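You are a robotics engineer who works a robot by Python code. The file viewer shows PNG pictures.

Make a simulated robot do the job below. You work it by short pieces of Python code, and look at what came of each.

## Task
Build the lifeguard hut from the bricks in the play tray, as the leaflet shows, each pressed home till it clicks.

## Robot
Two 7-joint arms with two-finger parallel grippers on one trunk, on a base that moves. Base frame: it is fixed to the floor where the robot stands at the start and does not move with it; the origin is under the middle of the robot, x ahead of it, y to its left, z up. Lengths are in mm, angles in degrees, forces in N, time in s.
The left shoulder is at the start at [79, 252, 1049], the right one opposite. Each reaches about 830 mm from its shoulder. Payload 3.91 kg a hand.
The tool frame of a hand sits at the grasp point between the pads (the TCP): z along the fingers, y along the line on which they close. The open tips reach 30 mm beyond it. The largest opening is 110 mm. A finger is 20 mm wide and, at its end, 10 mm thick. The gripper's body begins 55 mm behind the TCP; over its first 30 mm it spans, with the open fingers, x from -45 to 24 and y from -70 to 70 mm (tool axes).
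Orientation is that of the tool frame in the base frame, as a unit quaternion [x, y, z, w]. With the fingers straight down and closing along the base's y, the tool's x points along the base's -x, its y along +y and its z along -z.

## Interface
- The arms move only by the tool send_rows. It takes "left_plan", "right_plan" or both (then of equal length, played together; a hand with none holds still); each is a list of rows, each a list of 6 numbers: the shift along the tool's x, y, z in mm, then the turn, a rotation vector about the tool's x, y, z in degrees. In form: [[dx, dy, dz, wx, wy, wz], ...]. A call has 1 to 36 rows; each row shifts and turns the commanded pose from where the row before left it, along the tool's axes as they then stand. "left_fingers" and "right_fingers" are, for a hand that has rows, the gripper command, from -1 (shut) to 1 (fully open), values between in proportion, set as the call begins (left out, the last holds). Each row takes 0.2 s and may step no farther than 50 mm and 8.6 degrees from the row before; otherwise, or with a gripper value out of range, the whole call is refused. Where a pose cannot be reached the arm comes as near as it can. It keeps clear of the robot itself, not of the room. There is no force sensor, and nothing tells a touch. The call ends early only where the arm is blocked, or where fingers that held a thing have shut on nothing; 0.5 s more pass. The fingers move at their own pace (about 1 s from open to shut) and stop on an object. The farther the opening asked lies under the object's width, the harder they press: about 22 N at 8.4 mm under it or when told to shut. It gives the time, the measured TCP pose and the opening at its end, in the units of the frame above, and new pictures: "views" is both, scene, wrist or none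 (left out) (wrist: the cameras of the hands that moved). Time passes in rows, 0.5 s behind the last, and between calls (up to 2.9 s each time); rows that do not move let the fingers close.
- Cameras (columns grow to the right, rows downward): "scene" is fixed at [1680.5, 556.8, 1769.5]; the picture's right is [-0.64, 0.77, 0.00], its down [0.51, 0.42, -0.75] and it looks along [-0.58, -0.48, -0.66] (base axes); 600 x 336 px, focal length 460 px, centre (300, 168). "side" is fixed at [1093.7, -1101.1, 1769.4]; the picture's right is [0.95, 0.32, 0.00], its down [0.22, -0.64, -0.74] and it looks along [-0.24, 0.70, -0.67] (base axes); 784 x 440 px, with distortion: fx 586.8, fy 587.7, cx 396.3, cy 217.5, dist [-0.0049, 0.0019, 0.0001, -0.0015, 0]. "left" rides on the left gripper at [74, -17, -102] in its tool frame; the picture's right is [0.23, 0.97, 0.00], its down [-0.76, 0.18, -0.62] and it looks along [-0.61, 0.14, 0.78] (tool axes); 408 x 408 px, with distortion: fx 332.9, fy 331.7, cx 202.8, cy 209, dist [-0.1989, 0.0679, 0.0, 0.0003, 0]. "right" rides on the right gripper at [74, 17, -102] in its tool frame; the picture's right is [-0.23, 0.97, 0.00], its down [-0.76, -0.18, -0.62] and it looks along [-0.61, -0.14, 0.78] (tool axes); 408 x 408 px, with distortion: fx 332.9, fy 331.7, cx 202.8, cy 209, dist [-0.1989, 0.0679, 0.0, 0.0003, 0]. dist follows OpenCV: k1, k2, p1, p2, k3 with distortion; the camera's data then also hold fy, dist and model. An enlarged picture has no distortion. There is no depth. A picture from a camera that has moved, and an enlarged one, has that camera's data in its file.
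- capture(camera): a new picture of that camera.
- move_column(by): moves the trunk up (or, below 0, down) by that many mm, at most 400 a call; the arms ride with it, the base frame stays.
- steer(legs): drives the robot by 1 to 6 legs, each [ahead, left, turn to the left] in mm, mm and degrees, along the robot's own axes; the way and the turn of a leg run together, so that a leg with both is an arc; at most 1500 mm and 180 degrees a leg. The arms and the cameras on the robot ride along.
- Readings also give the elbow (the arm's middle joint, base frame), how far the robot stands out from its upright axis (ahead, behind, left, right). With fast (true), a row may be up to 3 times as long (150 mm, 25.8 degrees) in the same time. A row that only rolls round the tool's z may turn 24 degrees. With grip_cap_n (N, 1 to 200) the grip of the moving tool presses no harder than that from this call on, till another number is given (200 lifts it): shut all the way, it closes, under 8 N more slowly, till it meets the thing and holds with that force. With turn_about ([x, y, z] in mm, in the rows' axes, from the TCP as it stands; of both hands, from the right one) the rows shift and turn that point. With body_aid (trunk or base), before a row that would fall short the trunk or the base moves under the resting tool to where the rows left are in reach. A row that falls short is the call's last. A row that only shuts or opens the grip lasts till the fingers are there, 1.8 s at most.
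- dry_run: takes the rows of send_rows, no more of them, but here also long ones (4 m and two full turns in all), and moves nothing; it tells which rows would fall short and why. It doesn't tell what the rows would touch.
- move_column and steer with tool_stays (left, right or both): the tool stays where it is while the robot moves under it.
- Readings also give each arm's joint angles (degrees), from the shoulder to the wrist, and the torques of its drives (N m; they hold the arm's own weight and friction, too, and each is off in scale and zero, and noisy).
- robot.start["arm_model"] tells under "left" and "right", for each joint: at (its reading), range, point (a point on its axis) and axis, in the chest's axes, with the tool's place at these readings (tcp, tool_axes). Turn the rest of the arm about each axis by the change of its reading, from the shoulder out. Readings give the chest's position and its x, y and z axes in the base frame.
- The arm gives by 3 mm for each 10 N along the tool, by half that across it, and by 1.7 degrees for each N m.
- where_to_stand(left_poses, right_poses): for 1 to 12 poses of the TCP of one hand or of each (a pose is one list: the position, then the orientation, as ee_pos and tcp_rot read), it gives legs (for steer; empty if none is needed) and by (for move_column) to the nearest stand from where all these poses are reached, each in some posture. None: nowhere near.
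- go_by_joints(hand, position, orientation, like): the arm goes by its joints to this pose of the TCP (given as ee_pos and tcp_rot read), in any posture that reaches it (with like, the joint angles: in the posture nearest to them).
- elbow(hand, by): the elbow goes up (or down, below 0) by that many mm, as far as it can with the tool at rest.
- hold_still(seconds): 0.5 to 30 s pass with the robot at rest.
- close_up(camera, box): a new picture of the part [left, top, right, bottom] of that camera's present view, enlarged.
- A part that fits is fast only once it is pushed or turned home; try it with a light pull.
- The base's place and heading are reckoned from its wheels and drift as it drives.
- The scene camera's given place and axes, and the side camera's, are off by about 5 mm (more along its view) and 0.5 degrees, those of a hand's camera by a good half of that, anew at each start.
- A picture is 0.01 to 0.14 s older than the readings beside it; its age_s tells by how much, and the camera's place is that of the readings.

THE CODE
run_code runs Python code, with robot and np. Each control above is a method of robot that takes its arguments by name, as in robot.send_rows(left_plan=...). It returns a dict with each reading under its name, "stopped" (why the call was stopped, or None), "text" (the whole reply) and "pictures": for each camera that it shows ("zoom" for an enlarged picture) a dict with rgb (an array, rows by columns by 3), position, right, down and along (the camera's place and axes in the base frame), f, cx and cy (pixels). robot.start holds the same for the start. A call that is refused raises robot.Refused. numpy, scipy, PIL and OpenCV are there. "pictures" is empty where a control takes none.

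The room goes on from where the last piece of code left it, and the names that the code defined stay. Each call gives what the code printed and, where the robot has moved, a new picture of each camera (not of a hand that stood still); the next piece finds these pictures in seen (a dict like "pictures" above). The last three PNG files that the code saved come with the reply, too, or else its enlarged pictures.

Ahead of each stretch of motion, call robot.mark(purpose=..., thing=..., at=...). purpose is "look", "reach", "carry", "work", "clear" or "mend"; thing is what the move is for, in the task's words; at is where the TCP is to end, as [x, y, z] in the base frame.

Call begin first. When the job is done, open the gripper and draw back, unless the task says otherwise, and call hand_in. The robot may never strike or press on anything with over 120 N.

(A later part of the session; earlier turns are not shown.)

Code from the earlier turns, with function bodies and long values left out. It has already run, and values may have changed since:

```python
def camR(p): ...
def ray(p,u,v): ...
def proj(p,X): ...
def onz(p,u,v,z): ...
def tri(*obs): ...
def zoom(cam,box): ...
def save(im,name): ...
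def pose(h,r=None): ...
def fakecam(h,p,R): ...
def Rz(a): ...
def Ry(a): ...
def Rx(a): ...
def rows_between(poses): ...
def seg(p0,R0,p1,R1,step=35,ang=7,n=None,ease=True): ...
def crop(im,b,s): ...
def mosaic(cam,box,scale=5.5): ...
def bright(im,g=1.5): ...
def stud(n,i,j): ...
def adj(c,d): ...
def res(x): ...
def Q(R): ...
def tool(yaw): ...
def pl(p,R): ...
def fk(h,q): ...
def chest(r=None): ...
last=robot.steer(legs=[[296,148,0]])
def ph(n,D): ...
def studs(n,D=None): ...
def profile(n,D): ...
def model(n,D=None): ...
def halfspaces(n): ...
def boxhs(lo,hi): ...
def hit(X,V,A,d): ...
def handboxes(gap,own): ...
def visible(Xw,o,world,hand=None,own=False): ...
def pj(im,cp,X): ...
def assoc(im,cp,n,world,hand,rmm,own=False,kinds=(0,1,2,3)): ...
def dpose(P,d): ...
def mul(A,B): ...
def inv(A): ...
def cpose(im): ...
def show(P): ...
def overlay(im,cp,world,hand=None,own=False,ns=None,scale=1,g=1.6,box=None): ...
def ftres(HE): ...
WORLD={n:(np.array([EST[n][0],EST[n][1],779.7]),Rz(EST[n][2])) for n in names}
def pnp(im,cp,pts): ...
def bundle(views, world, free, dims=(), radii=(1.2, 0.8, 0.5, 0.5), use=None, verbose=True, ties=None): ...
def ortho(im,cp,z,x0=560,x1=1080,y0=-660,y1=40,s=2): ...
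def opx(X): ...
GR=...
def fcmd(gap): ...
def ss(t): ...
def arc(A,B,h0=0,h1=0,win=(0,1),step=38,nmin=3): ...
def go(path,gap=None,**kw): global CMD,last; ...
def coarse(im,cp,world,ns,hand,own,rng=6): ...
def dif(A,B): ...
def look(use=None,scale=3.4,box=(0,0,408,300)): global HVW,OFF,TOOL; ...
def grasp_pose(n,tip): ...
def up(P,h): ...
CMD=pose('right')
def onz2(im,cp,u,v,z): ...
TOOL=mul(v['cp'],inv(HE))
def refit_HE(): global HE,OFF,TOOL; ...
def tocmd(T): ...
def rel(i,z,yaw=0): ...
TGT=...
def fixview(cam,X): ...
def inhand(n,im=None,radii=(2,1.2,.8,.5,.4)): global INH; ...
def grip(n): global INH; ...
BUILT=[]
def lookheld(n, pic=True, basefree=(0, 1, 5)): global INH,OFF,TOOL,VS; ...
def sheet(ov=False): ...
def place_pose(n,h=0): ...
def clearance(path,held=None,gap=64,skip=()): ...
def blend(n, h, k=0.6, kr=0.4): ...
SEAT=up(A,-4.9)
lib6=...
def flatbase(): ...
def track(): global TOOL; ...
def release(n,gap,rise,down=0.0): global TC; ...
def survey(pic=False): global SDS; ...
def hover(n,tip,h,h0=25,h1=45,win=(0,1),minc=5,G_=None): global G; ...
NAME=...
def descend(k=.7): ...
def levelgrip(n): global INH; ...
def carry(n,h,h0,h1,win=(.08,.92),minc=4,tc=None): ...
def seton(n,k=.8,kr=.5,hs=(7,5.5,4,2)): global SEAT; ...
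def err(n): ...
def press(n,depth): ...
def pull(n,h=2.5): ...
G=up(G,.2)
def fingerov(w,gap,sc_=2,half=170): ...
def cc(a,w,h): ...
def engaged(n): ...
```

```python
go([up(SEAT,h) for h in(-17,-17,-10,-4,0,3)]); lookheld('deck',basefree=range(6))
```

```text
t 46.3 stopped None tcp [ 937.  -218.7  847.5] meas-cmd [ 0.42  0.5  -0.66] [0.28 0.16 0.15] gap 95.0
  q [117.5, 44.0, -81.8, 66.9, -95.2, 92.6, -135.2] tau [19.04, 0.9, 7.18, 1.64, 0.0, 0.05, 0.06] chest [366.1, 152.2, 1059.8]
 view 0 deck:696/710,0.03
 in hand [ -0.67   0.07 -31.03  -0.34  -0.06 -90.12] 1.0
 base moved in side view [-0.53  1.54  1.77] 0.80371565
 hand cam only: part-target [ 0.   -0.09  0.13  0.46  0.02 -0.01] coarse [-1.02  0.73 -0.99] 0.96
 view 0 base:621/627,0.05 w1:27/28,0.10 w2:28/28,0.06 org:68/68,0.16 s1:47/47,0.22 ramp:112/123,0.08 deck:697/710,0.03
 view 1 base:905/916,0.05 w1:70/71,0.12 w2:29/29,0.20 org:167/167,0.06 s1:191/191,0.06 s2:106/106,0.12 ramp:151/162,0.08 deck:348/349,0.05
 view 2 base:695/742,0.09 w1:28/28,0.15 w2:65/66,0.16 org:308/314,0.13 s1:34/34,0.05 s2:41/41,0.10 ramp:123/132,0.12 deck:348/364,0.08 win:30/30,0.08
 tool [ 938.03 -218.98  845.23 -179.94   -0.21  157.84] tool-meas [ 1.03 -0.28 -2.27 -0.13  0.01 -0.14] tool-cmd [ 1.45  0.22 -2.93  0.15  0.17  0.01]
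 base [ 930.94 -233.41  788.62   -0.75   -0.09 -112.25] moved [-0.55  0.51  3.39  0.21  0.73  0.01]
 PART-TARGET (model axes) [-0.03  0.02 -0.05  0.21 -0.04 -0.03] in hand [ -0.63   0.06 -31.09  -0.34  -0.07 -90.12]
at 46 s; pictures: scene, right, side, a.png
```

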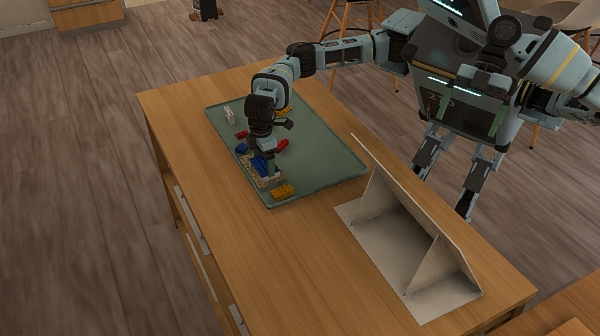

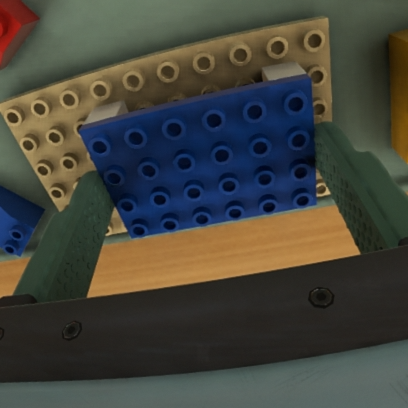

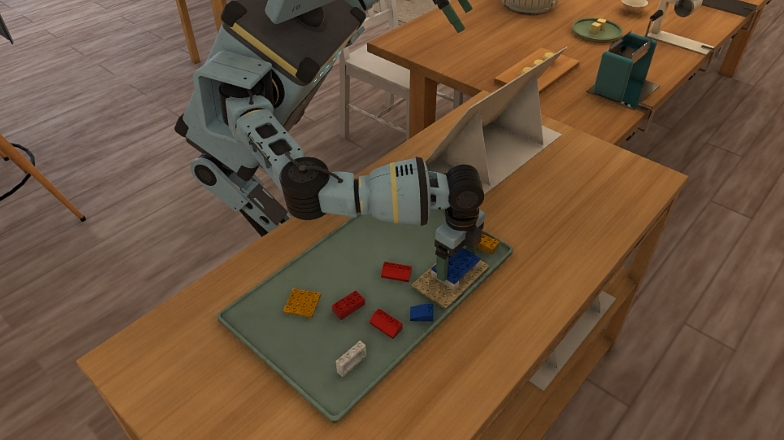

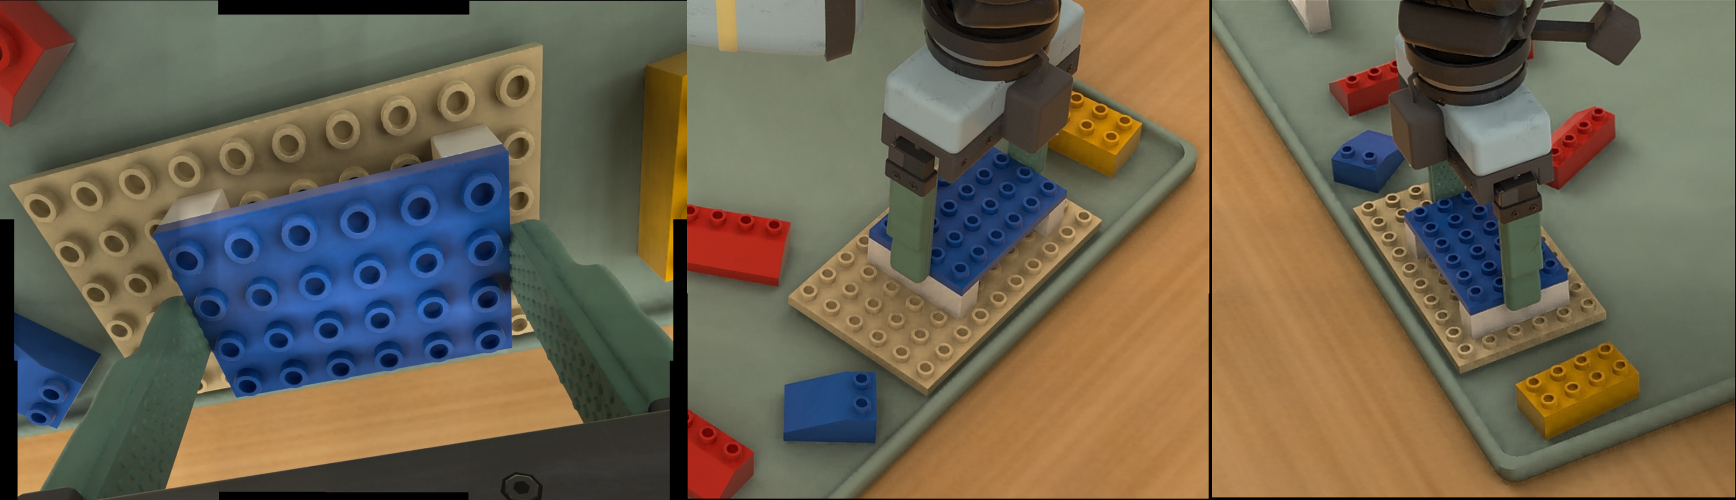

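```python
lib6=lib6.replace("TC[2]=-.8","TC[2]=-3.1"); exec(lib6)
GR['ramp']=(0,-1,46); GR['red']=(-90,0,48); GR['win']=(180,0,78)
release('deck',110,18,down=-.3)
hover('ramp',6.3,26,h0=35,h1=70,win=(.05,.92))
```

```text
t 46.8 stopped None tcp [ 938.1 -219.8  845.1] meas-cmd [ 1.52 -0.6   0.24] [0.26 0.05 0.02] gap 95.0
  q [117.2, 44.0, -81.8, 66.9, -95.4, 92.2, -135.2] tau [17.66, 0.65, 6.83, 1.95, -0.03, -0.09, 0.07] chest [366.1, 152.1, 1059.8]
t 48.5 stopped None tcp [ 938.2 -219.9  862.7] meas-cmd [ 1.62 -0.7  -0.16] [0.26 0.05 0.02] gap 109.7
  q [118.8, 44.0, -81.3, 66.8, -95.0, 94.1, -135.3] tau [18.49, -0.12, 6.82, 1.67, 0.06, 0.06, 0.06] chest [366.1, 152.2, 1059.8]
 clearance deck:8.7 deck:11.2 deck:14 deck:17.1 deck:20.4 deck:23.9 deck:27.3 deck:30.6 deck:33.7 deck:36.4 deck:38.7 deck:40.3 deck:41.3 deck:44 deck:49.4 ramp:50.7 ramp:47.7 ramp:44 ramp:39.6 ramp:34.7 ramp:29.4 ramp:24.3 ramp:19.5 ramp:15 ramp:11.1
t 53.7 stopped None tcp [ 900.5 -353.1  849.4] meas-cmd [ 0.84  0.   -1.23] [0.4  0.09 0.14] gap 46.0
  q [114.9, 56.3, -77.7, 63.7, -96.3, 92.8, -10.3] tau [16.01, 0.91, 6.74, 1.55, -0.08, -0.1, 0.01] chest [366.2, 151.3, 1060.1]
 view 0 base:591/597,0.05 w1:78/79,0.08 s1:169/171,0.14 s2:62/62,0.06 ramp:146/159,0.13 deck:73/73,0.05
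 coarse [ 0.96 -0.34 -0.75] 0.94 tool [ 899.69 -352.87  846.69 -179.8    -0.39   17.22] tool-meas [-0.81  0.23 -2.71  0.06 -0.24 -0.02] tool-cmd [ 0.02  0.24 -3.95  0.46 -0.15  0.11] mount [  73.33   16.55 -102.37  -38.52    0.01  103.27]
 tool-grasp [-1.42  0.02 25.15  0.31 -0.32  0.1 ]
at 54 s; pictures: scene, right, side, a.png
```

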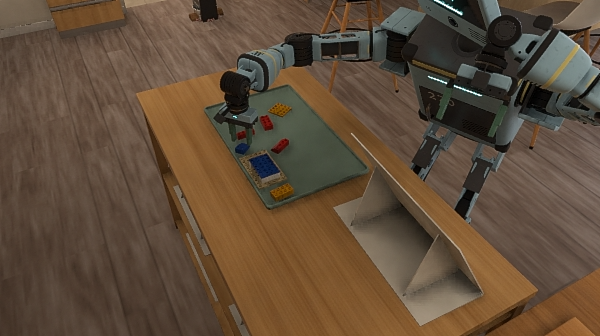

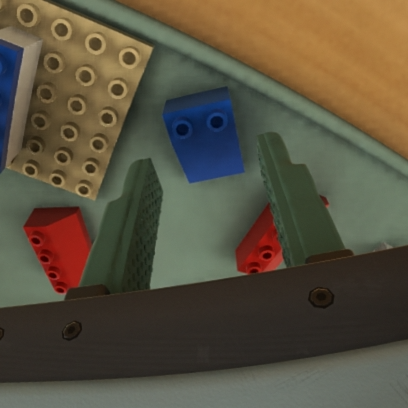

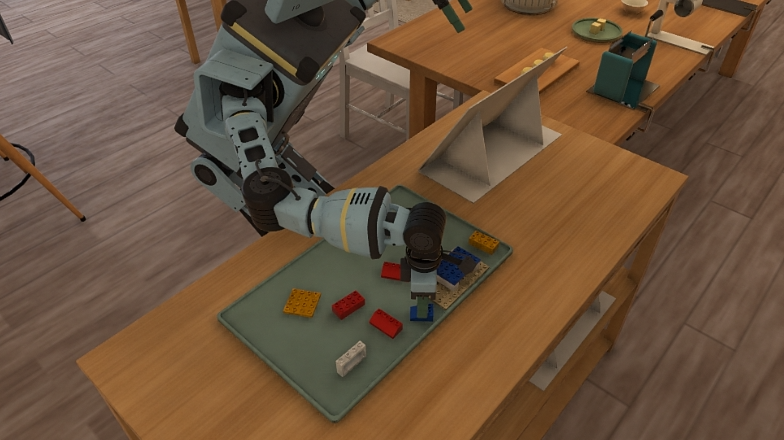

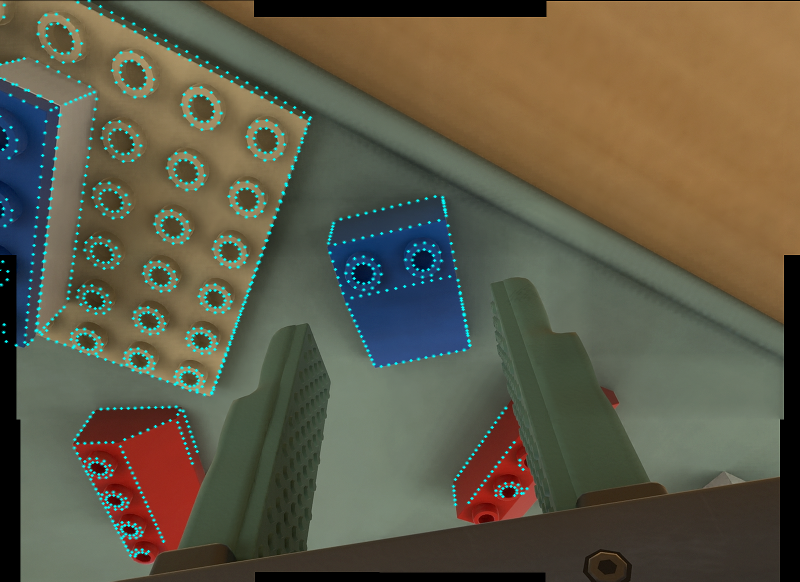

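```python
def rebase():
    b0=WORLD['base']; ties={b:('base',TGT[b]) for b in BUILT}; ctr=b0[0]+[0,0,25]
    bundle([fixview('side',ctr),fixview('scene',ctr)],WORLD,{'base':(0,1,5)},use=['base']+BUILT,ties=ties,radii=(1.5,1.2,.8,.5),verbose=False)
    print(' base',show(WORLD['base']),'moved',dif(WORLD['base'],b0))
def carry(n,h,h0,h1,win=(.08,.92),minc=4,tc=(1.2,-.3,-3.2,.1,0,0),di=0):
    T=place_pose(n,h); T=(T[0]+WORLD['base'][1][:,0]*di,T[1])
    path=arc(CMD,dpose(T,-np.array(tc,float)),h0,h1,win=win)
    assert clearance(path,n,last['right_finger_gap'])>minc
    t=robot.dry_run(right_plan=rows_between([CMD]+path))['text']; assert t.startswith('every row'),t
    robot.mark(purpose='carry',thing=NAME[n],at=place_pose(n)[0].tolist())
    go(path); lookheld(n)
rebase()
e=descend(); assert np.linalg.norm(e[:2])<2 and abs(e[2])<1.2
levelgrip('ramp')
carry('ramp',11,35,22,win=(.12,.95),di=5,minc=2.5,tc=(.6,-.2,-3.3,.15,-.1,-.1))
```

```text
base [ 931.38 -233.59  785.23    0.      0.   -112.33] moved [ 0.44 -0.19  0.    0.    0.   -0.08]
t 54.7 stopped None tcp [ 901.1 -352.1  824.2] meas-cmd [ 0.44  1.02 -1.28] [0.11 0.37 0.18] gap 46.0
  q [112.5, 55.7, -78.1, 62.8, -96.8, 90.4, -10.6] tau [16.17, 1.79, 6.67, 1.74, -0.04, -0.06, 0.02] chest [366.2, 151.3, 1060.1]
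 view 0 base:571/576,0.04 w1:35/35,0.03 s1:111/113,0.05 s2:10/10,0.01 ramp:143/155,0.06
 coarse [-0.03  0.4  -0.  ] 0.98 tool [ 900.8  -352.85  821.96  179.96    0.19   17.18] tool-meas [-0.3  -0.75 -2.24  0.07 -0.15 -0.07] tool-cmd [ 0.14  0.27 -3.53  0.18  0.22  0.11] mount [  73.27   18.35 -103.84  -38.56   -0.07  103.21]
 tool-grasp [-0.31  0.03  0.42 -0.1   0.17  0.06]
t 55.5 stopped None tcp [ 901.1 -352.1  824.2] meas-cmd [ 0.44  1.02 -1.28] [0.11 0.37 0.18] gap 30.6
  q [112.5, 55.7, -78.1, 62.8, -96.8, 90.4, -10.6] tau [16.24, 2.23, 6.58, 1.88, 0.05, 0.0, 0.05] chest [366.1, 151.3, 1060.1]
 view 0 ramp:119/130,0.04
 in hand [  0.6    0.28 -36.74   0.27   0.21   0.15] 1.0
 held part [ 900.2  -353.35  785.22    0.31    0.01 -162.67]
 clearance base:14.1 base:10.7 base:10 base:13.7 base:18.2 deck:14.6 deck:7.9 deck:5.2 deck:4.8
t 57.8 stopped None tcp [ 909.8 -289.5  844. ] meas-cmd [ 2.19 -0.47  1.34] [ 0.12 -0.01 -0.21] gap 30.6
  q [115.8, 53.0, -80.5, 69.9, -95.5, 92.2, -50.8] tau [16.68, 1.14, 7.17, 1.54, 0.03, 0.02, 0.03] chest [366.0, 152.9, 1060.5]
 view 0 ramp:114/126,0.04
 in hand [  0.64   0.05 -36.85  -0.19   0.21   0.12] 1.0
 hand cam only: part-target [ 5.01  0.51 12.31 -0.24 -0.03 -0.11] coarse [ 0.46 -0.72  0.26] 0.95
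 view 0 base:322/327,0.04 s1:239/240,0.06 ramp:115/127,0.04 deck:327/327,0.03
 view 1 base:625/637,0.08 w1:30/32,0.13 w2:29/29,0.19 org:169/169,0.06 s1:187/195,0.08 s2:112/112,0.11 ramp:44/44,0.05 deck:86/87,0.07
 view 2 base:767/812,0.09 w1:28/28,0.09 w2:76/77,0.19 org:308/314,0.12 s1:238/243,0.10 ramp:81/86,0.17 deck:732/757,0.09
 tool [ 908.96 -289.51  840.8  -179.95    0.24   67.44] tool-meas [-0.84 -0.01 -3.2   0.02  0.01  0.03] tool-cmd [ 1.36 -0.47 -1.86  0.14  0.   -0.18]
 base [ 931.39 -233.62  785.23    0.      0.   -112.35] moved [ 0.   -0.03  0.    0.    0.   -0.02]
 PART-TARGET (model axes) [ 4.95  0.56 12.4  -0.16  0.01 -0.08] in hand [  0.58   0.09 -36.76  -0.1    0.25   0.13]
at 58 s; pictures: scene, right, side, a.png
```

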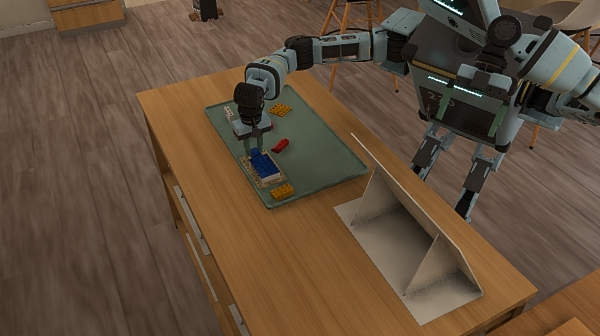

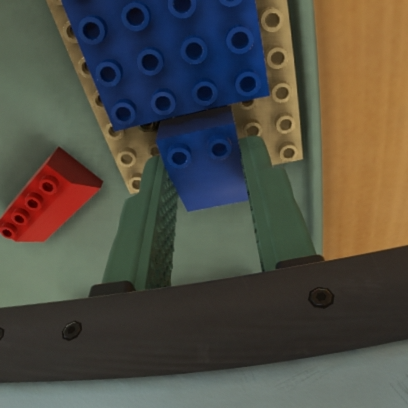

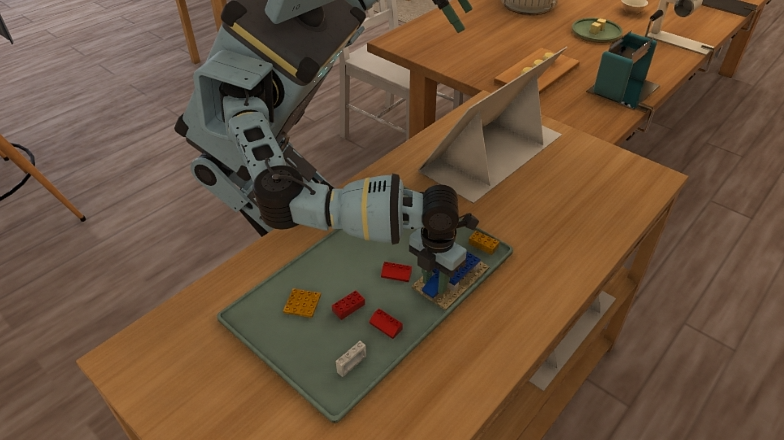

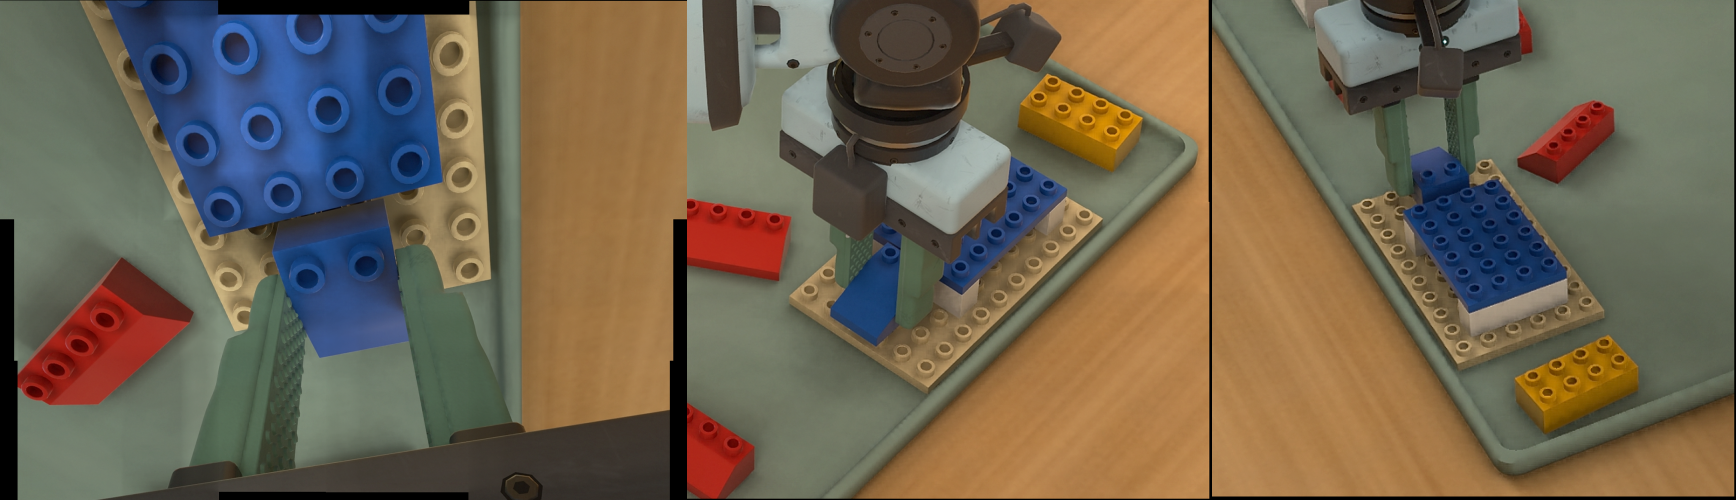

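```python
SEAT=up(blend('ramp',5,.98,.4),-5+1.0)
A=up(SEAT,6.5); mid=seg(*CMD,*A,n=2,ease=False)[0]
go([mid,A,up(SEAT,5.2),up(SEAT,3.7),up(SEAT,2)]); lookheld('ramp')
if engaged('ramp'):
    press('ramp',12)
    if err('ramp')[2]<.3: pull('ramp')
```

```text
t 59.0 stopped None tcp [ 910.  -283.7  834.7] meas-cmd [1.1  0.62 1.45] [ 0.05 -0.02 -0.24] gap 30.6
  q [114.9, 52.6, -80.6, 70.3, -95.8, 91.3, -50.1] tau [14.53, 1.14, 6.38, 1.94, 0.18, 0.02, 0.06] chest [365.6, 153.1, 1060.5]
 view 0 ramp:79/127,0.03
 in hand [  0.53   0.1  -36.68  -0.08   0.29   0.08] 1.0
 hand cam only: part-target [-0.37 -0.88  4.28 -0.07  0.04 -0.14] coarse [-0.14  0.49 -0.25] 0.97
 view 0 base:294/301,0.04 s1:240/241,0.05 ramp:76/88,0.03 deck:366/366,0.03
 view 1 base:605/617,0.07 w1:20/21,0.09 w2:29/29,0.21 org:167/167,0.06 s1:191/196,0.07 s2:118/118,0.12 ramp:44/44,0.05 deck:49/49,0.06
 view 2 base:727/788,0.08 w1:28/28,0.17 w2:76/77,0.22 org:309/314,0.11 s1:238/243,0.09 ramp:56/61,0.17 deck:738/757,0.09
 tool [ 909.6  -284.07  832.58  179.99    0.26   67.45] tool-meas [-0.4  -0.37 -2.12  0.07  0.03  0.03] tool-cmd [ 0.69  0.25 -0.67  0.13  0.01 -0.21]
 base [ 931.38 -233.62  785.23    0.      0.   -112.35] moved [-0.    0.01  0.    0.    0.   -0.  ]
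 PART-TARGET (model axes) [-0.34 -0.85  4.24 -0.02  0.02 -0.1 ] in hand [  0.55   0.11 -36.71  -0.03   0.28   0.11]
at 59 s; pictures: scene, right, side, a.png
```

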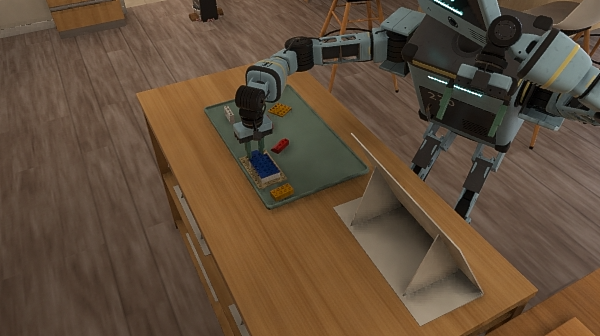

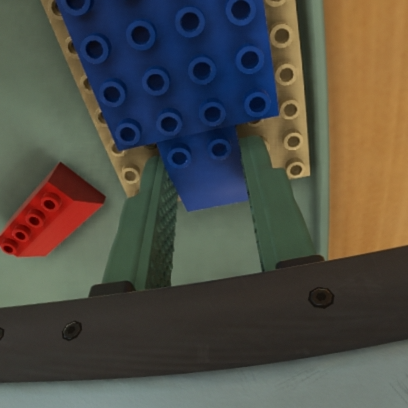

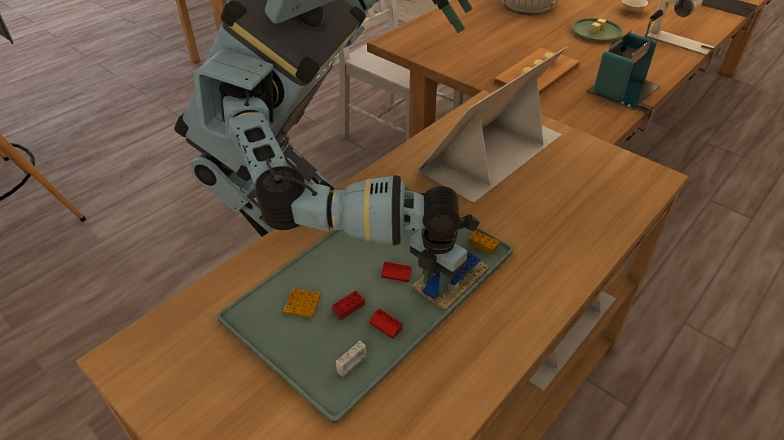

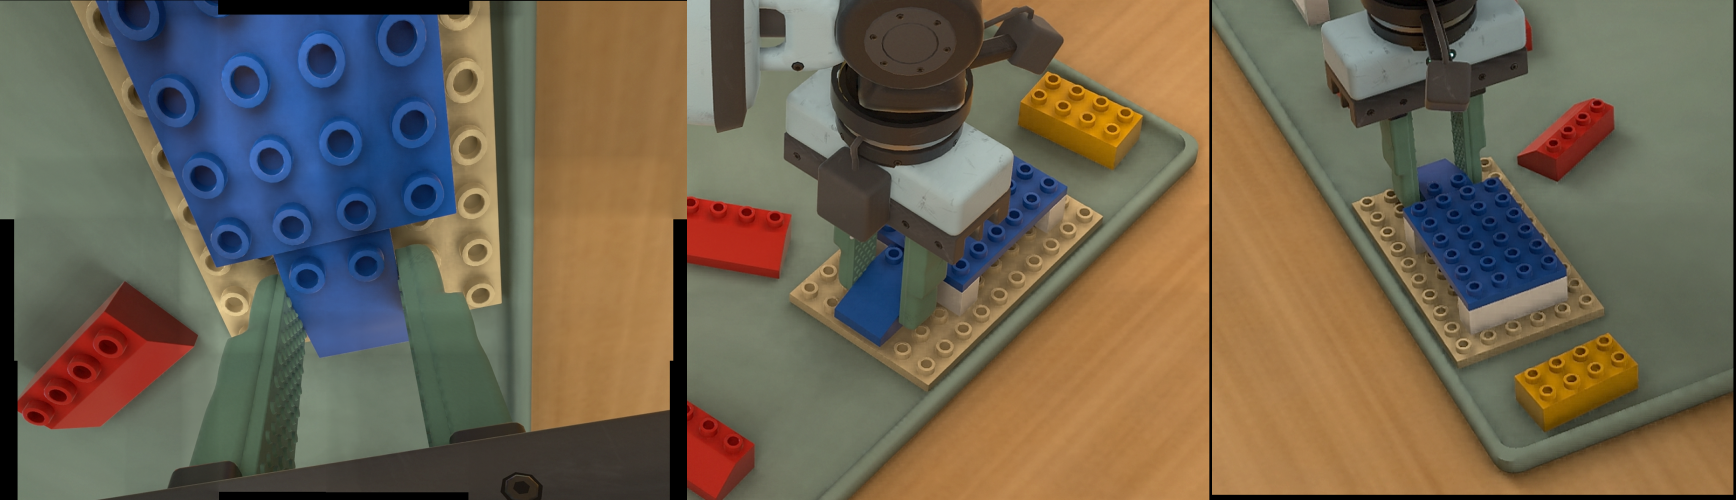

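```python
def nudge(n,k=1.0):
    global SEAT
    d=dif(mul(WORLD['base'],TGT[n]),WORLD[n]); d[2]=0; d[:2]*=k; d[3:5]=0; d[5]*=.8
    SEAT=dpose(SEAT,d); go([up(SEAT,4.3),up(SEAT,4.0),up(SEAT,2)]); lookheld(n)
nudge('ramp')
if engaged('ramp'):
    press('ramp',12)
    if err('ramp')[2]<.3: pull('ramp')
```

```text
t 59.9 stopped None tcp [ 911.2 -284.4  834.2] meas-cmd [1.64 0.56 0.95] [ 0.08  0.14 -0.32] gap 30.6
  q [114.9, 52.3, -80.6, 69.8, -95.8, 91.3, -50.4] tau [15.24, 1.65, 6.38, 1.65, 0.11, -0.08, 0.09] chest [365.9, 153.0, 1060.5]
 view 0 ramp:88/126,0.04
 in hand [  0.04   0.26 -36.01  -0.02   0.47   0.06] 1.0
 hand cam only: part-target [-0.58  0.19  4.21 -0.08  0.21  0.08] coarse [ 0.14 -0.49  0.25] 0.98
 view 0 base:292/298,0.04 s1:236/236,0.05 ramp:76/88,0.03 deck:366/366,0.03
 view 1 base:591/601,0.07 w1:17/18,0.14 w2:29/29,0.19 org:163/164,0.06 s1:191/196,0.07 s2:118/118,0.12 ramp:44/44,0.04 deck:43/43,0.05
 view 2 base:726/784,0.09 w1:28/28,0.13 w2:76/77,0.21 org:310/314,0.11 s1:238/243,0.09 ramp:58/61,0.12 deck:730/757,0.09
 tool [ 910.63 -284.46  831.85 -179.94    0.28   67.49] tool-meas [-0.57 -0.06 -2.35  0.05 -0.06  0.08] tool-cmd [ 1.07  0.49 -1.4   0.14  0.08 -0.24]
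 base [ 931.82 -233.48  785.23    0.      0.   -112.53] moved [ 0.43  0.14  0.    0.    0.   -0.18]
 PART-TARGET (model axes) [-0.07  0.07  3.51 -0.02  0.01  0.07] in hand [  0.54   0.14 -36.7    0.04   0.28   0.04]
t 61.3 stopped None tcp [ 910.2 -284.4  831.4] meas-cmd [ 0.64  0.56 12.15] [ 0.02 -0.17 -0.16] gap 30.6
  q [114.3, 52.3, -80.5, 69.7, -96.1, 90.6, -50.5] tau [6.29, 0.39, 1.08, 1.6, 0.27, -0.34, 0.05] chest [365.4, 151.5, 1060.4]
 view 0 ramp:81/126,0.04
 in hand [  0.07   0.26 -35.98  -0.09   0.43   0.02] 1.0
 hand cam only: part-target [-0.56  0.21  0.73  0.14  0.23  0.03] coarse [-1.2  -0.29  0.74] 0.95
 view 0 base:290/298,0.04 s1:229/229,0.06 ramp:72/84,0.02 deck:367/367,0.03
 view 1 base:577/583,0.07 w1:16/16,0.10 w2:29/29,0.21 org:163/163,0.06 s1:183/191,0.06 s2:115/115,0.10 ramp:44/44,0.03 deck:43/43,0.04
 view 2 base:720/773,0.08 w1:28/28,0.17 w2:75/77,0.20 org:307/314,0.11 s1:239/243,0.10 ramp:53/56,0.19 deck:726/757,0.10
 tool [ 910.49 -284.42  828.33  179.77    0.2    67.47] tool-meas [ 0.29 -0.02 -3.07  0.08 -0.04 -0.1 ] tool-cmd [ 0.93  0.53  9.08  0.1  -0.21 -0.26]
 base [ 931.85 -233.47  785.23    0.      0.   -112.54] moved [ 0.03  0.01  0.    0.    0.   -0.01]
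 PART-TARGET (model axes) [-0.06  0.07  0.04  0.13  0.03 -0.03] in hand [  0.56   0.12 -36.66  -0.1    0.23  -0.04]
t 62.4 stopped None tcp [ 909.6 -285.2  833. ] meas-cmd [ 0.04 -0.24 -0.75] [ 0.15  0.05 -0.32] gap 30.6
  q [114.7, 52.3, -80.4, 69.6, -96.0, 91.3, -50.5] tau [17.55, 1.33, 7.77, 1.4, 0.1, 0.07, 0.0] chest [365.9, 152.6, 1060.0]
 view 0 ramp:80/126,0.04
 in hand [  0.26   0.19 -36.24  -0.09   0.37   0.02] 1.0
 hand cam only: part-target [-0.26  0.21  0.6  -0.06 -0.02  0.14] coarse [-0.18 -0.25  0.25] 0.95
 view 0 base:289/299,0.05 s1:233/233,0.05 ramp:72/84,0.03 deck:367/367,0.03
 view 1 base:576/583,0.05 w1:13/13,0.09 w2:29/29,0.17 org:158/158,0.06 s1:186/191,0.08 s2:115/115,0.10 ramp:44/44,0.04 deck:37/37,0.06
 view 2 base:716/787,0.09 w1:28/28,0.13 w2:76/77,0.26 org:308/314,0.11 s1:239/243,0.10 ramp:53/56,0.14 deck:728/757,0.11
 tool [ 910.89 -284.88  830.24 -179.79    0.53   67.58] tool-meas [ 1.29  0.32 -2.76 -0.19  0.26  0.17] tool-cmd [ 1.32  0.08 -3.52 -0.04  0.31 -0.15]
 base [ 931.79 -233.95  786.85   -0.31   -0.26 -112.47] moved [-0.05 -0.48  1.62 -0.12  0.38  0.06]
 PART-TARGET (model axes) [ 0.01  0.09  0.04  0.02 -0.06  0.04] in hand [  0.59   0.11 -36.71  -0.08   0.21  -0.01]
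at 62 s; pictures: scene, side, a.png
```

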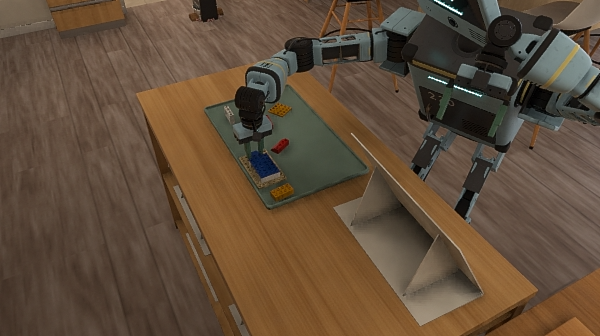

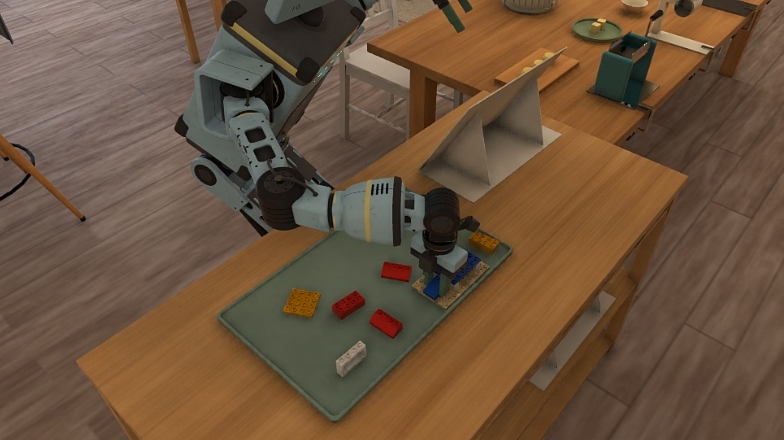

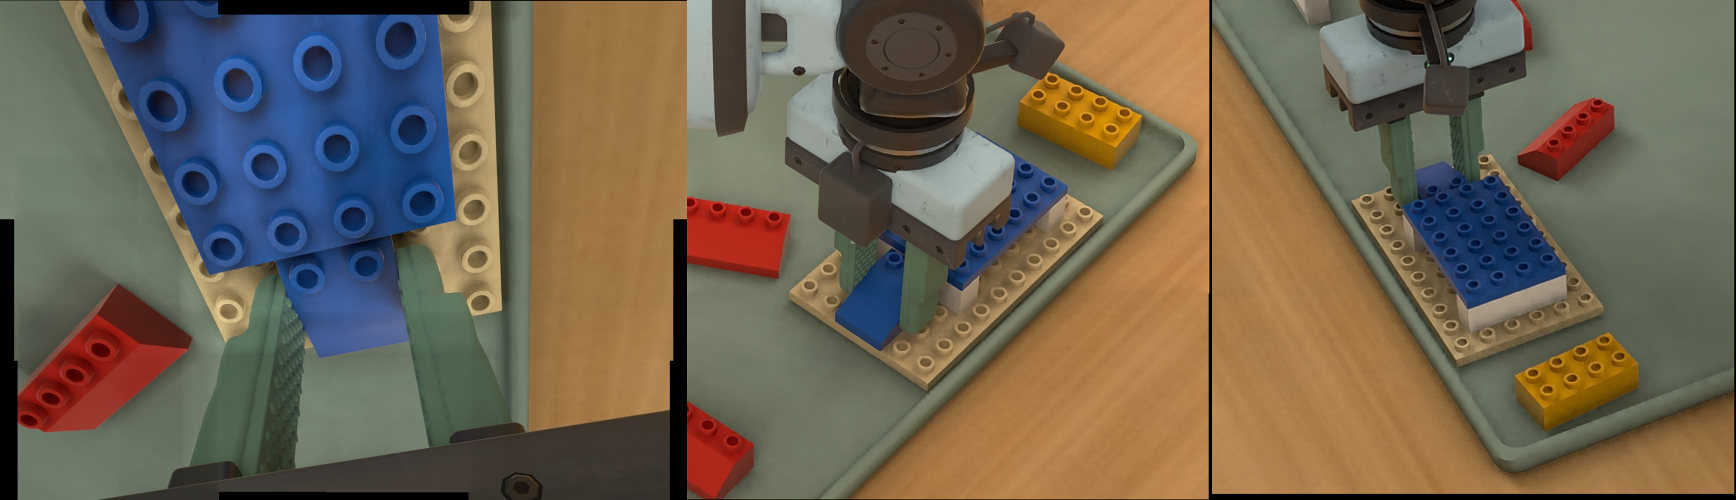

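```python
release('ramp',48,24); rebase()
hover('red',6.3,26,h0=25,h1=40)
```

```text
t 62.9 stopped None tcp [ 910.4 -283.5  830.6] meas-cmd [ 0.84  1.46 -0.65] [ 0.21 -0.05 -0.32] gap 30.6
  q [114.4, 52.4, -80.4, 69.9, -96.0, 90.9, -50.4] tau [16.42, 0.79, 6.84, 1.38, -0.1, 0.06, 0.0] chest [365.8, 152.6, 1060.1]
t 64.7 stopped None tcp [ 910.6 -284.7  855.1] meas-cmd [ 1.04  0.26 -0.15] [ 0.21 -0.05 -0.32] gap 47.5
  q [116.6, 52.4, -79.6, 70.0, -95.7, 93.8, -50.3] tau [16.77, 0.33, 6.99, 1.39, 0.01, 0.04, -0.01] chest [365.8, 152.6, 1060.1]
 base [ 931.77 -233.78  785.23    0.      0.   -112.49] moved [-0.02  0.17  0.    0.    0.   -0.02]
 clearance ramp:11.4 ramp:14.2 ramp:18.7 ramp:23.9 ramp:35.7 s2:34.9 red:30.2 red:23.6 red:17.1 red:11.7
t 67.2 stopped None tcp [ 749.6 -384.5  852.4] meas-cmd [2.19 0.19 1.77] [ 0.23  0.07 -0.02] gap 47.5
  q [109.9, 84.9, -77.0, 98.8, -91.1, 89.8, -45.9] tau [9.08, 2.87, 8.27, 0.7, -0.02, 0.07, 0.09] chest [365.8, 152.6, 1060.1]
 view 0 s2:173/173,0.06 red:290/293,0.05 opl:131/133,0.08 win:38/39,0.04
 coarse [ 1.59 -0.64 -0.49] 0.88 tool [ 748.78 -384.14  849.39  179.82   -0.35   59.81] tool-meas [-0.82  0.36 -3.01 -0.06 -0.09 -0.03] tool-cmd [ 1.36  0.55 -1.25  0.17 -0.02 -0.05] mount [  73.59   15.81 -102.73  -38.65    0.05  103.22]
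 tool-grasp [ 0.04  0.47 27.85  0.21 -0.33  0.1 ]
at 67 s; pictures: scene, right, side, a.png
```

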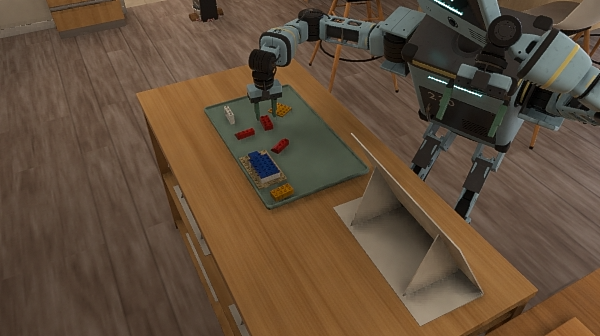

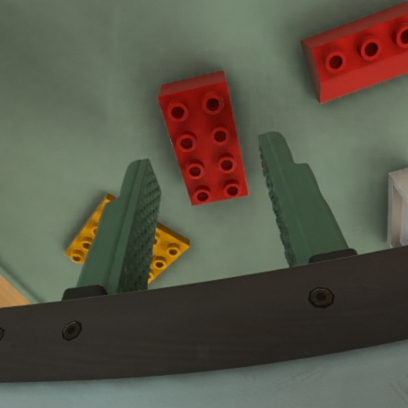

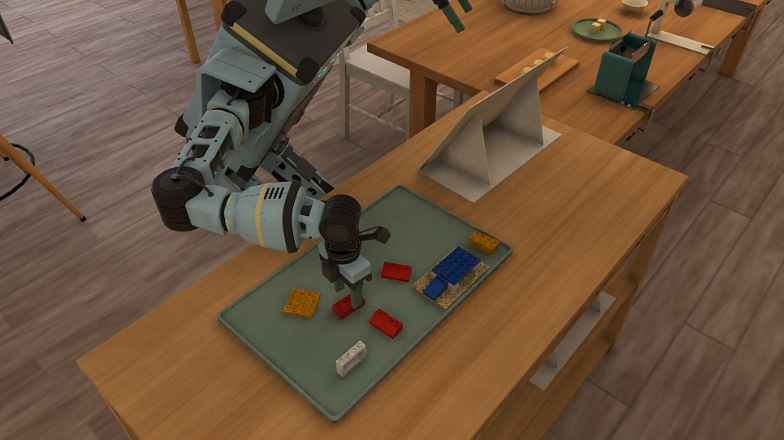

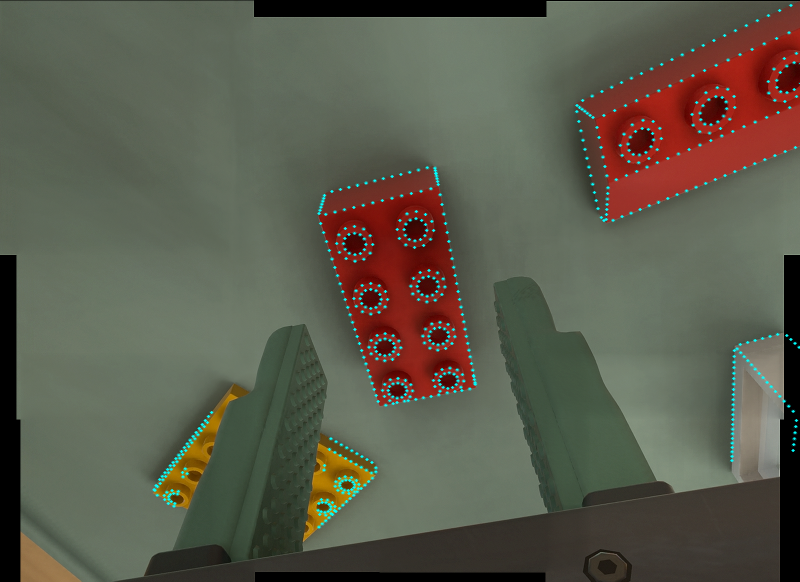

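```python
def descend(k=.7,zo=-3.0):
    d=dif(G,TOOL); d[:2]*=k; d[3:]*=.4; d[2]=G[0][2]-zo-CMD[0][2]
    go(arc(CMD,dpose(CMD,d),-4,10,nmin=3)); look(); e=dif(TOOL,G); print(' tool-grasp',e); return e
e=descend(); assert np.linalg.norm(e[:2])<2 and -1<e[2]<2
levelgrip('red')
carry('red',10,85,50,tc=(1.0,0,-3.1,.1,0,-.15))
```

```text
t 68.1 stopped None tcp [ 749.7 -385.4  825.7] meas-cmd [ 2.32 -0.38  1.17] [ 0.16 -0.02  0.02] gap 47.5
  q [106.9, 84.7, -78.4, 98.3, -92.0, 85.7, -46.2] tau [8.95, 4.5, 7.96, 1.33, 0.02, -0.05, 0.06] chest [365.9, 152.6, 1060.1]
 view 0 s2:134/134,0.05 red:316/319,0.04 opl:80/80,0.08 win:13/13,0.03
 coarse [-0.29  0.28 -0.  ] 1.0 tool [ 748.87 -385.45  822.56  179.9    -0.34   59.8 ] tool-meas [-0.83 -0.05 -3.14  0.13 -0.06 -0.04] tool-cmd [ 1.49 -0.43 -1.98  0.29 -0.08 -0.02] mount [  72.13   15.86 -100.92  -38.61   -0.09  103.12]
 tool-grasp [ 0.14 -0.84  1.02  0.24 -0.26  0.09]
t 68.9 stopped None tcp [ 749.6 -385.4  825.8] meas-cmd [ 2.22 -0.38  1.27] [ 0.16 -0.02  0.02] gap 30.6
  q [106.9, 84.7, -78.4, 98.3, -92.0, 85.7, -46.2] tau [9.22, 4.17, 8.12, 1.12, 0.07, -0.04, 0.07] chest [365.8, 152.6, 1060.1]
 view 0 red:265/271,0.05
 in hand [ -0.69   0.14 -37.08  -0.28  -0.04  89.9 ] 1.0
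 held part [ 749.51 -384.77  785.48    0.06   -0.14  -30.3 ]
 clearance s2:29.1 s2:30.1 s2:29.4 s2:30.5 s2:34.6 s1:42.9 ramp:42.3 deck:37 deck:37.1 deck:35.4 deck:31.2 deck:25.5 deck:19 deck:12.5 deck:6.8
t 72.3 stopped None tcp [ 949.3 -187.5  867.1] meas-cmd [ 0.93  1.39 -0.56] [-0.2   0.02 -0.02] gap 30.6
  q [118.3, 39.5, -79.6, 65.1, -97.0, 95.3, 47.3] tau [18.77, 0.03, 6.86, 2.31, -0.06, -0.03, 0.03] chest [365.8, 152.6, 1060.4]
 view 0 red:265/272,0.05
 in hand [ -0.9    0.26 -36.82  -0.12  -0.2   89.91] 1.0
 hand cam only: part-target [-0.77 -0.23 10.29  0.31 -0.67  0.08] coarse [-0.25  0.19  0.25] 0.97
 view 0 base:479/481,0.05 w1:28/28,0.07 w2:27/28,0.12 org:309/309,0.06 s1:114/114,0.05 ramp:80/93,0.04 red:264/272,0.05 deck:444/444,0.04
 view 1 base:776/790,0.07 w1:66/66,0.23 w2:29/29,0.20 org:63/63,0.06 s1:191/191,0.07 s2:96/96,0.12 ramp:150/161,0.06 red:161/165,0.09 deck:565/573,0.06
 view 2 base:654/702,0.10 w1:28/28,0.14 w2:76/77,0.22 org:311/314,0.12 ramp:86/97,0.08 red:178/178,0.14 deck:275/286,0.12 win:46/46,0.10
 tool [ 949.34 -187.65  864.32  179.52   -0.42  -22.31] tool-meas [ 0.04 -0.15 -2.78 -0.08  0.04 -0.05] tool-cmd [ 0.97  1.25 -3.34 -0.28  0.06 -0.08]
 base [ 931.77 -233.76  785.23    0.      0.   -112.5 ] moved [-0.    0.01  0.    0.    0.   -0.01]
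 PART-TARGET (model axes) [-0.81 -0.28 10.2   0.27 -0.61  0.09] in hand [ -0.86   0.22 -36.89  -0.15  -0.14  89.91]
at 72 s; pictures: scene, right, side, a.png
```

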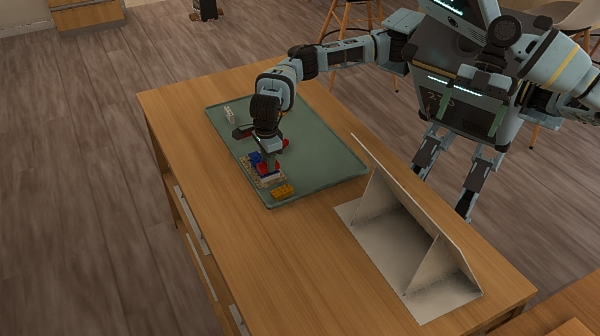

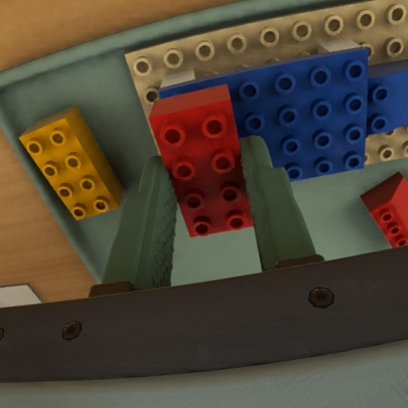

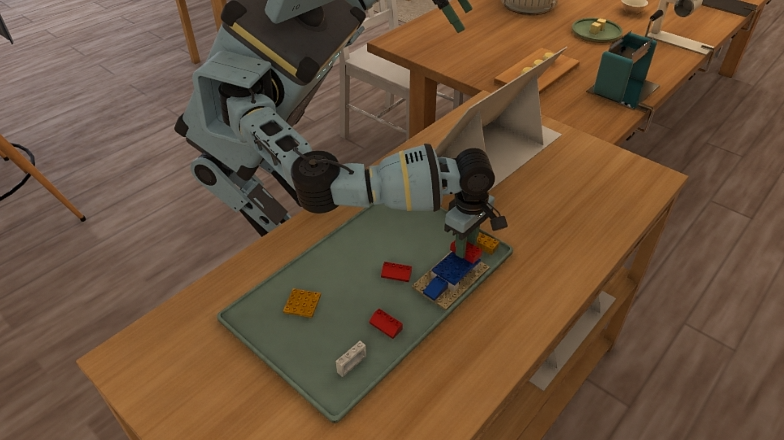

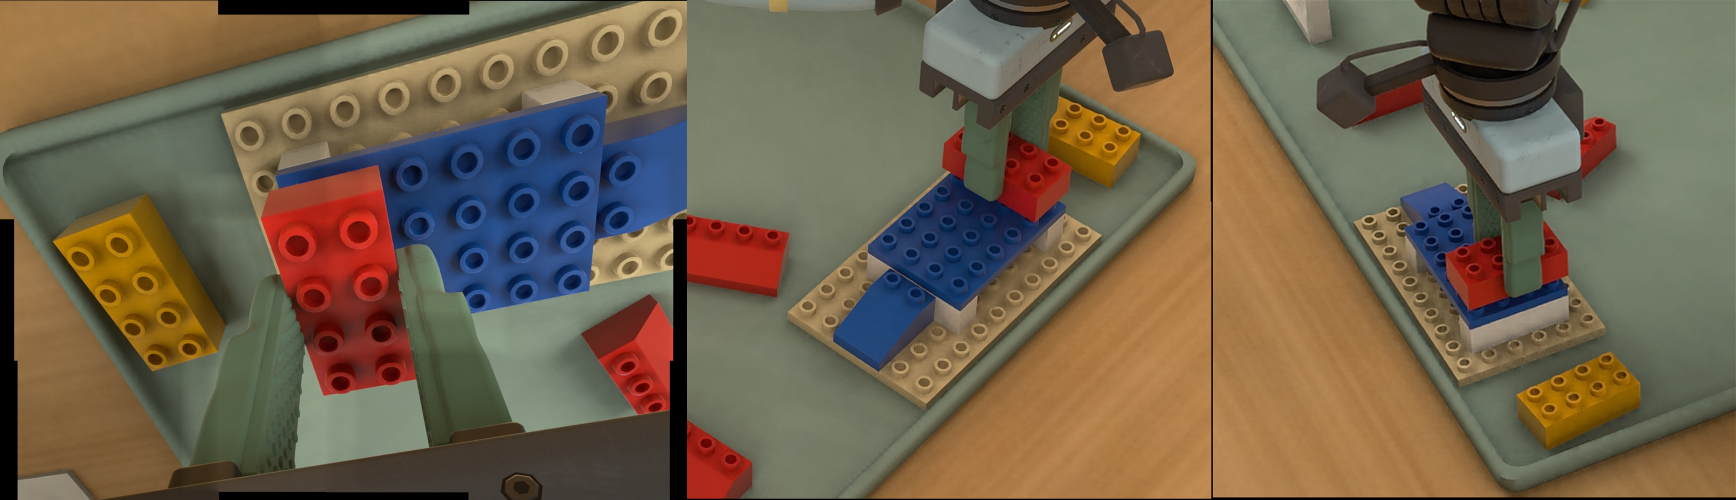

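```python
seton('red',.7,.7)
if engaged('red'):
    press('red',15)
    if err('red')[2]<.25 and abs(err('red')[3:5]).max()<.35: pull('red')
```

```text
t 73.3 stopped None tcp [ 949.7 -189.1  860.2] meas-cmd [1.35 0.69 0.74] [0.17 0.08 0.04] gap 30.6
  q [117.6, 39.8, -79.4, 64.9, -96.7, 94.4, 46.8] tau [17.42, 0.53, 6.1, 1.48, -0.16, -0.2, -0.04] chest [365.6, 152.7, 1060.5]
 view 0 red:258/263,0.04
 in hand [ -0.94   0.19 -36.78  -0.09  -0.02  89.89] 0.99
 hand cam only: part-target [ 0.12  0.27  3.83  0.14  0.18 -0.01] coarse [ 0.74 -0.04 -0.5 ] 0.97
 view 0 base:465/470,0.05 w1:28/28,0.09 w2:28/28,0.13 org:305/305,0.05 s1:80/80,0.06 ramp:72/86,0.05 red:257/263,0.04 deck:428/428,0.04
 view 1 base:770/786,0.07 w1:64/66,0.26 w2:28/29,0.19 org:30/30,0.12 s1:190/191,0.07 s2:100/100,0.12 ramp:147/161,0.05 red:163/164,0.10 deck:523/528,0.05
 view 2 base:655/695,0.08 w1:28/28,0.16 w2:77/77,0.20 org:310/314,0.12 ramp:80/88,0.09 red:178/179,0.13 deck:264/272,0.08 win:47/47,0.09
 tool [ 949.31 -189.1   857.83 -179.81   -0.22  -22.29] tool-meas [-0.39  0.   -2.37 -0.22 -0.1  -0.03] tool-cmd [ 0.96  0.69 -1.63 -0.05 -0.02  0.02]
 base [ 931.8  -233.73  785.23    0.      0.   -112.39] moved [0.03 0.03 0.   0.   0.   0.11]
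 PART-TARGET (model axes) [ 0.09  0.17  3.69  0.05  0.21 -0.01] in hand [ -0.85   0.16 -36.9   -0.16   0.01  89.89]
t 75.0 stopped None tcp [ 950.3 -188.7  856.3] meas-cmd [ 1.95  1.09 13.84] [-0.04 -0.35 -0.07] gap 30.7
  q [117.0, 39.6, -79.4, 64.5, -97.2, 93.7, 46.6] tau [6.93, -2.4, -0.24, 1.51, 0.22, -0.88, 0.05] chest [363.5, 151.5, 1060.7]
 view 0 red:268/272,0.05
 in hand [ -0.84   0.25 -36.74  -0.38  -0.21  89.91] 0.99
 hand cam only: part-target [ 0.11  0.24  0.26  0.17 -0.01 -0.02] coarse [ 0.75 -0.04 -0.49] 0.99
 view 0 base:453/459,0.05 w1:28/28,0.06 w2:28/28,0.12 org:305/305,0.05 s1:71/71,0.06 ramp:69/83,0.04 red:268/272,0.05 deck:424/425,0.05
 view 1 base:772/786,0.07 w1:65/66,0.26 w2:29/29,0.20 org:24/24,0.10 s1:191/191,0.08 s2:100/101,0.13 ramp:149/161,0.05 red:164/165,0.07 deck:511/515,0.07
 view 2 base:641/693,0.08 w1:28/28,0.21 w2:76/77,0.21 org:309/314,0.10 ramp:77/86,0.09 red:176/179,0.12 deck:262/270,0.10 win:43/43,0.10
 tool [ 949.24 -188.93  854.22 -179.8    -0.57  -22.31] tool-meas [-1.06 -0.23 -2.08 -0.15  0.    0.06] tool-cmd [ 0.89  0.86 11.76 -0.18 -0.34 -0.01]
 base [ 931.85 -233.7   785.23    0.      0.   -112.39] moved [0.04 0.03 0.   0.   0.   0.  ]
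 PART-TARGET (model axes) [ 0.09  0.2   0.21  0.19  0.01 -0.02] in hand [ -0.81   0.23 -36.79  -0.37  -0.19  89.9 ]
t 75.9 stopped None tcp [ 950.8 -188.   859.9] meas-cmd [ 2.45  1.79 -0.06] [-0.08  0.01  0.04] gap 30.6
  q [117.5, 39.7, -79.2, 65.0, -96.8, 94.4, 46.9] tau [19.68, 0.82, 6.99, 2.15, -0.05, 0.02, 0.04] chest [365.7, 151.9, 1060.5]
 view 0 red:267/272,0.05
 in hand [ -0.84   0.24 -36.71  -0.39  -0.26  89.9 ] 0.99
 base moved in side view [-0.32  2.18  2.35] 0.8694083
 hand cam only: part-target [ 0.12  0.23  0.23  0.15 -0.02 -0.05] coarse [-0.21 -0.83 -0.25] 0.98
 view 0 base:451/458,0.06 w1:28/28,0.04 w2:28/28,0.14 org:305/305,0.05 s1:76/76,0.05 ramp:69/83,0.03 red:268/272,0.05 deck:424/425,0.04
 view 1 base:774/793,0.06 w1:64/66,0.25 w2:28/29,0.21 org:36/36,0.09 s1:188/191,0.07 s2:98/98,0.09 ramp:150/161,0.04 red:162/163,0.08 deck:511/515,0.06
 view 2 base:654/694,0.08 w1:28/28,0.12 w2:76/77,0.21 org:313/314,0.12 ramp:73/82,0.09 red:175/179,0.09 deck:256/270,0.09 win:46/46,0.08
 tool [ 949.67 -187.85  857.6  -179.74   -0.16  -22.25] tool-meas [-1.13  0.15 -2.3   0.11 -0.    0.01] tool-cmd [ 1.32  1.94 -2.36  0.03  0.01  0.05]
 base [ 931.93 -232.4   788.64   -0.37    0.03 -112.32] moved [0.08 1.3  3.4  0.17 0.34 0.07]
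 PART-TARGET (model axes) [ 0.09  0.18  0.18  0.12 -0.01 -0.04] in hand [ -0.79   0.22 -36.77  -0.42  -0.24  89.9 ]
at 76 s; pictures: scene, right, side, a.png
```

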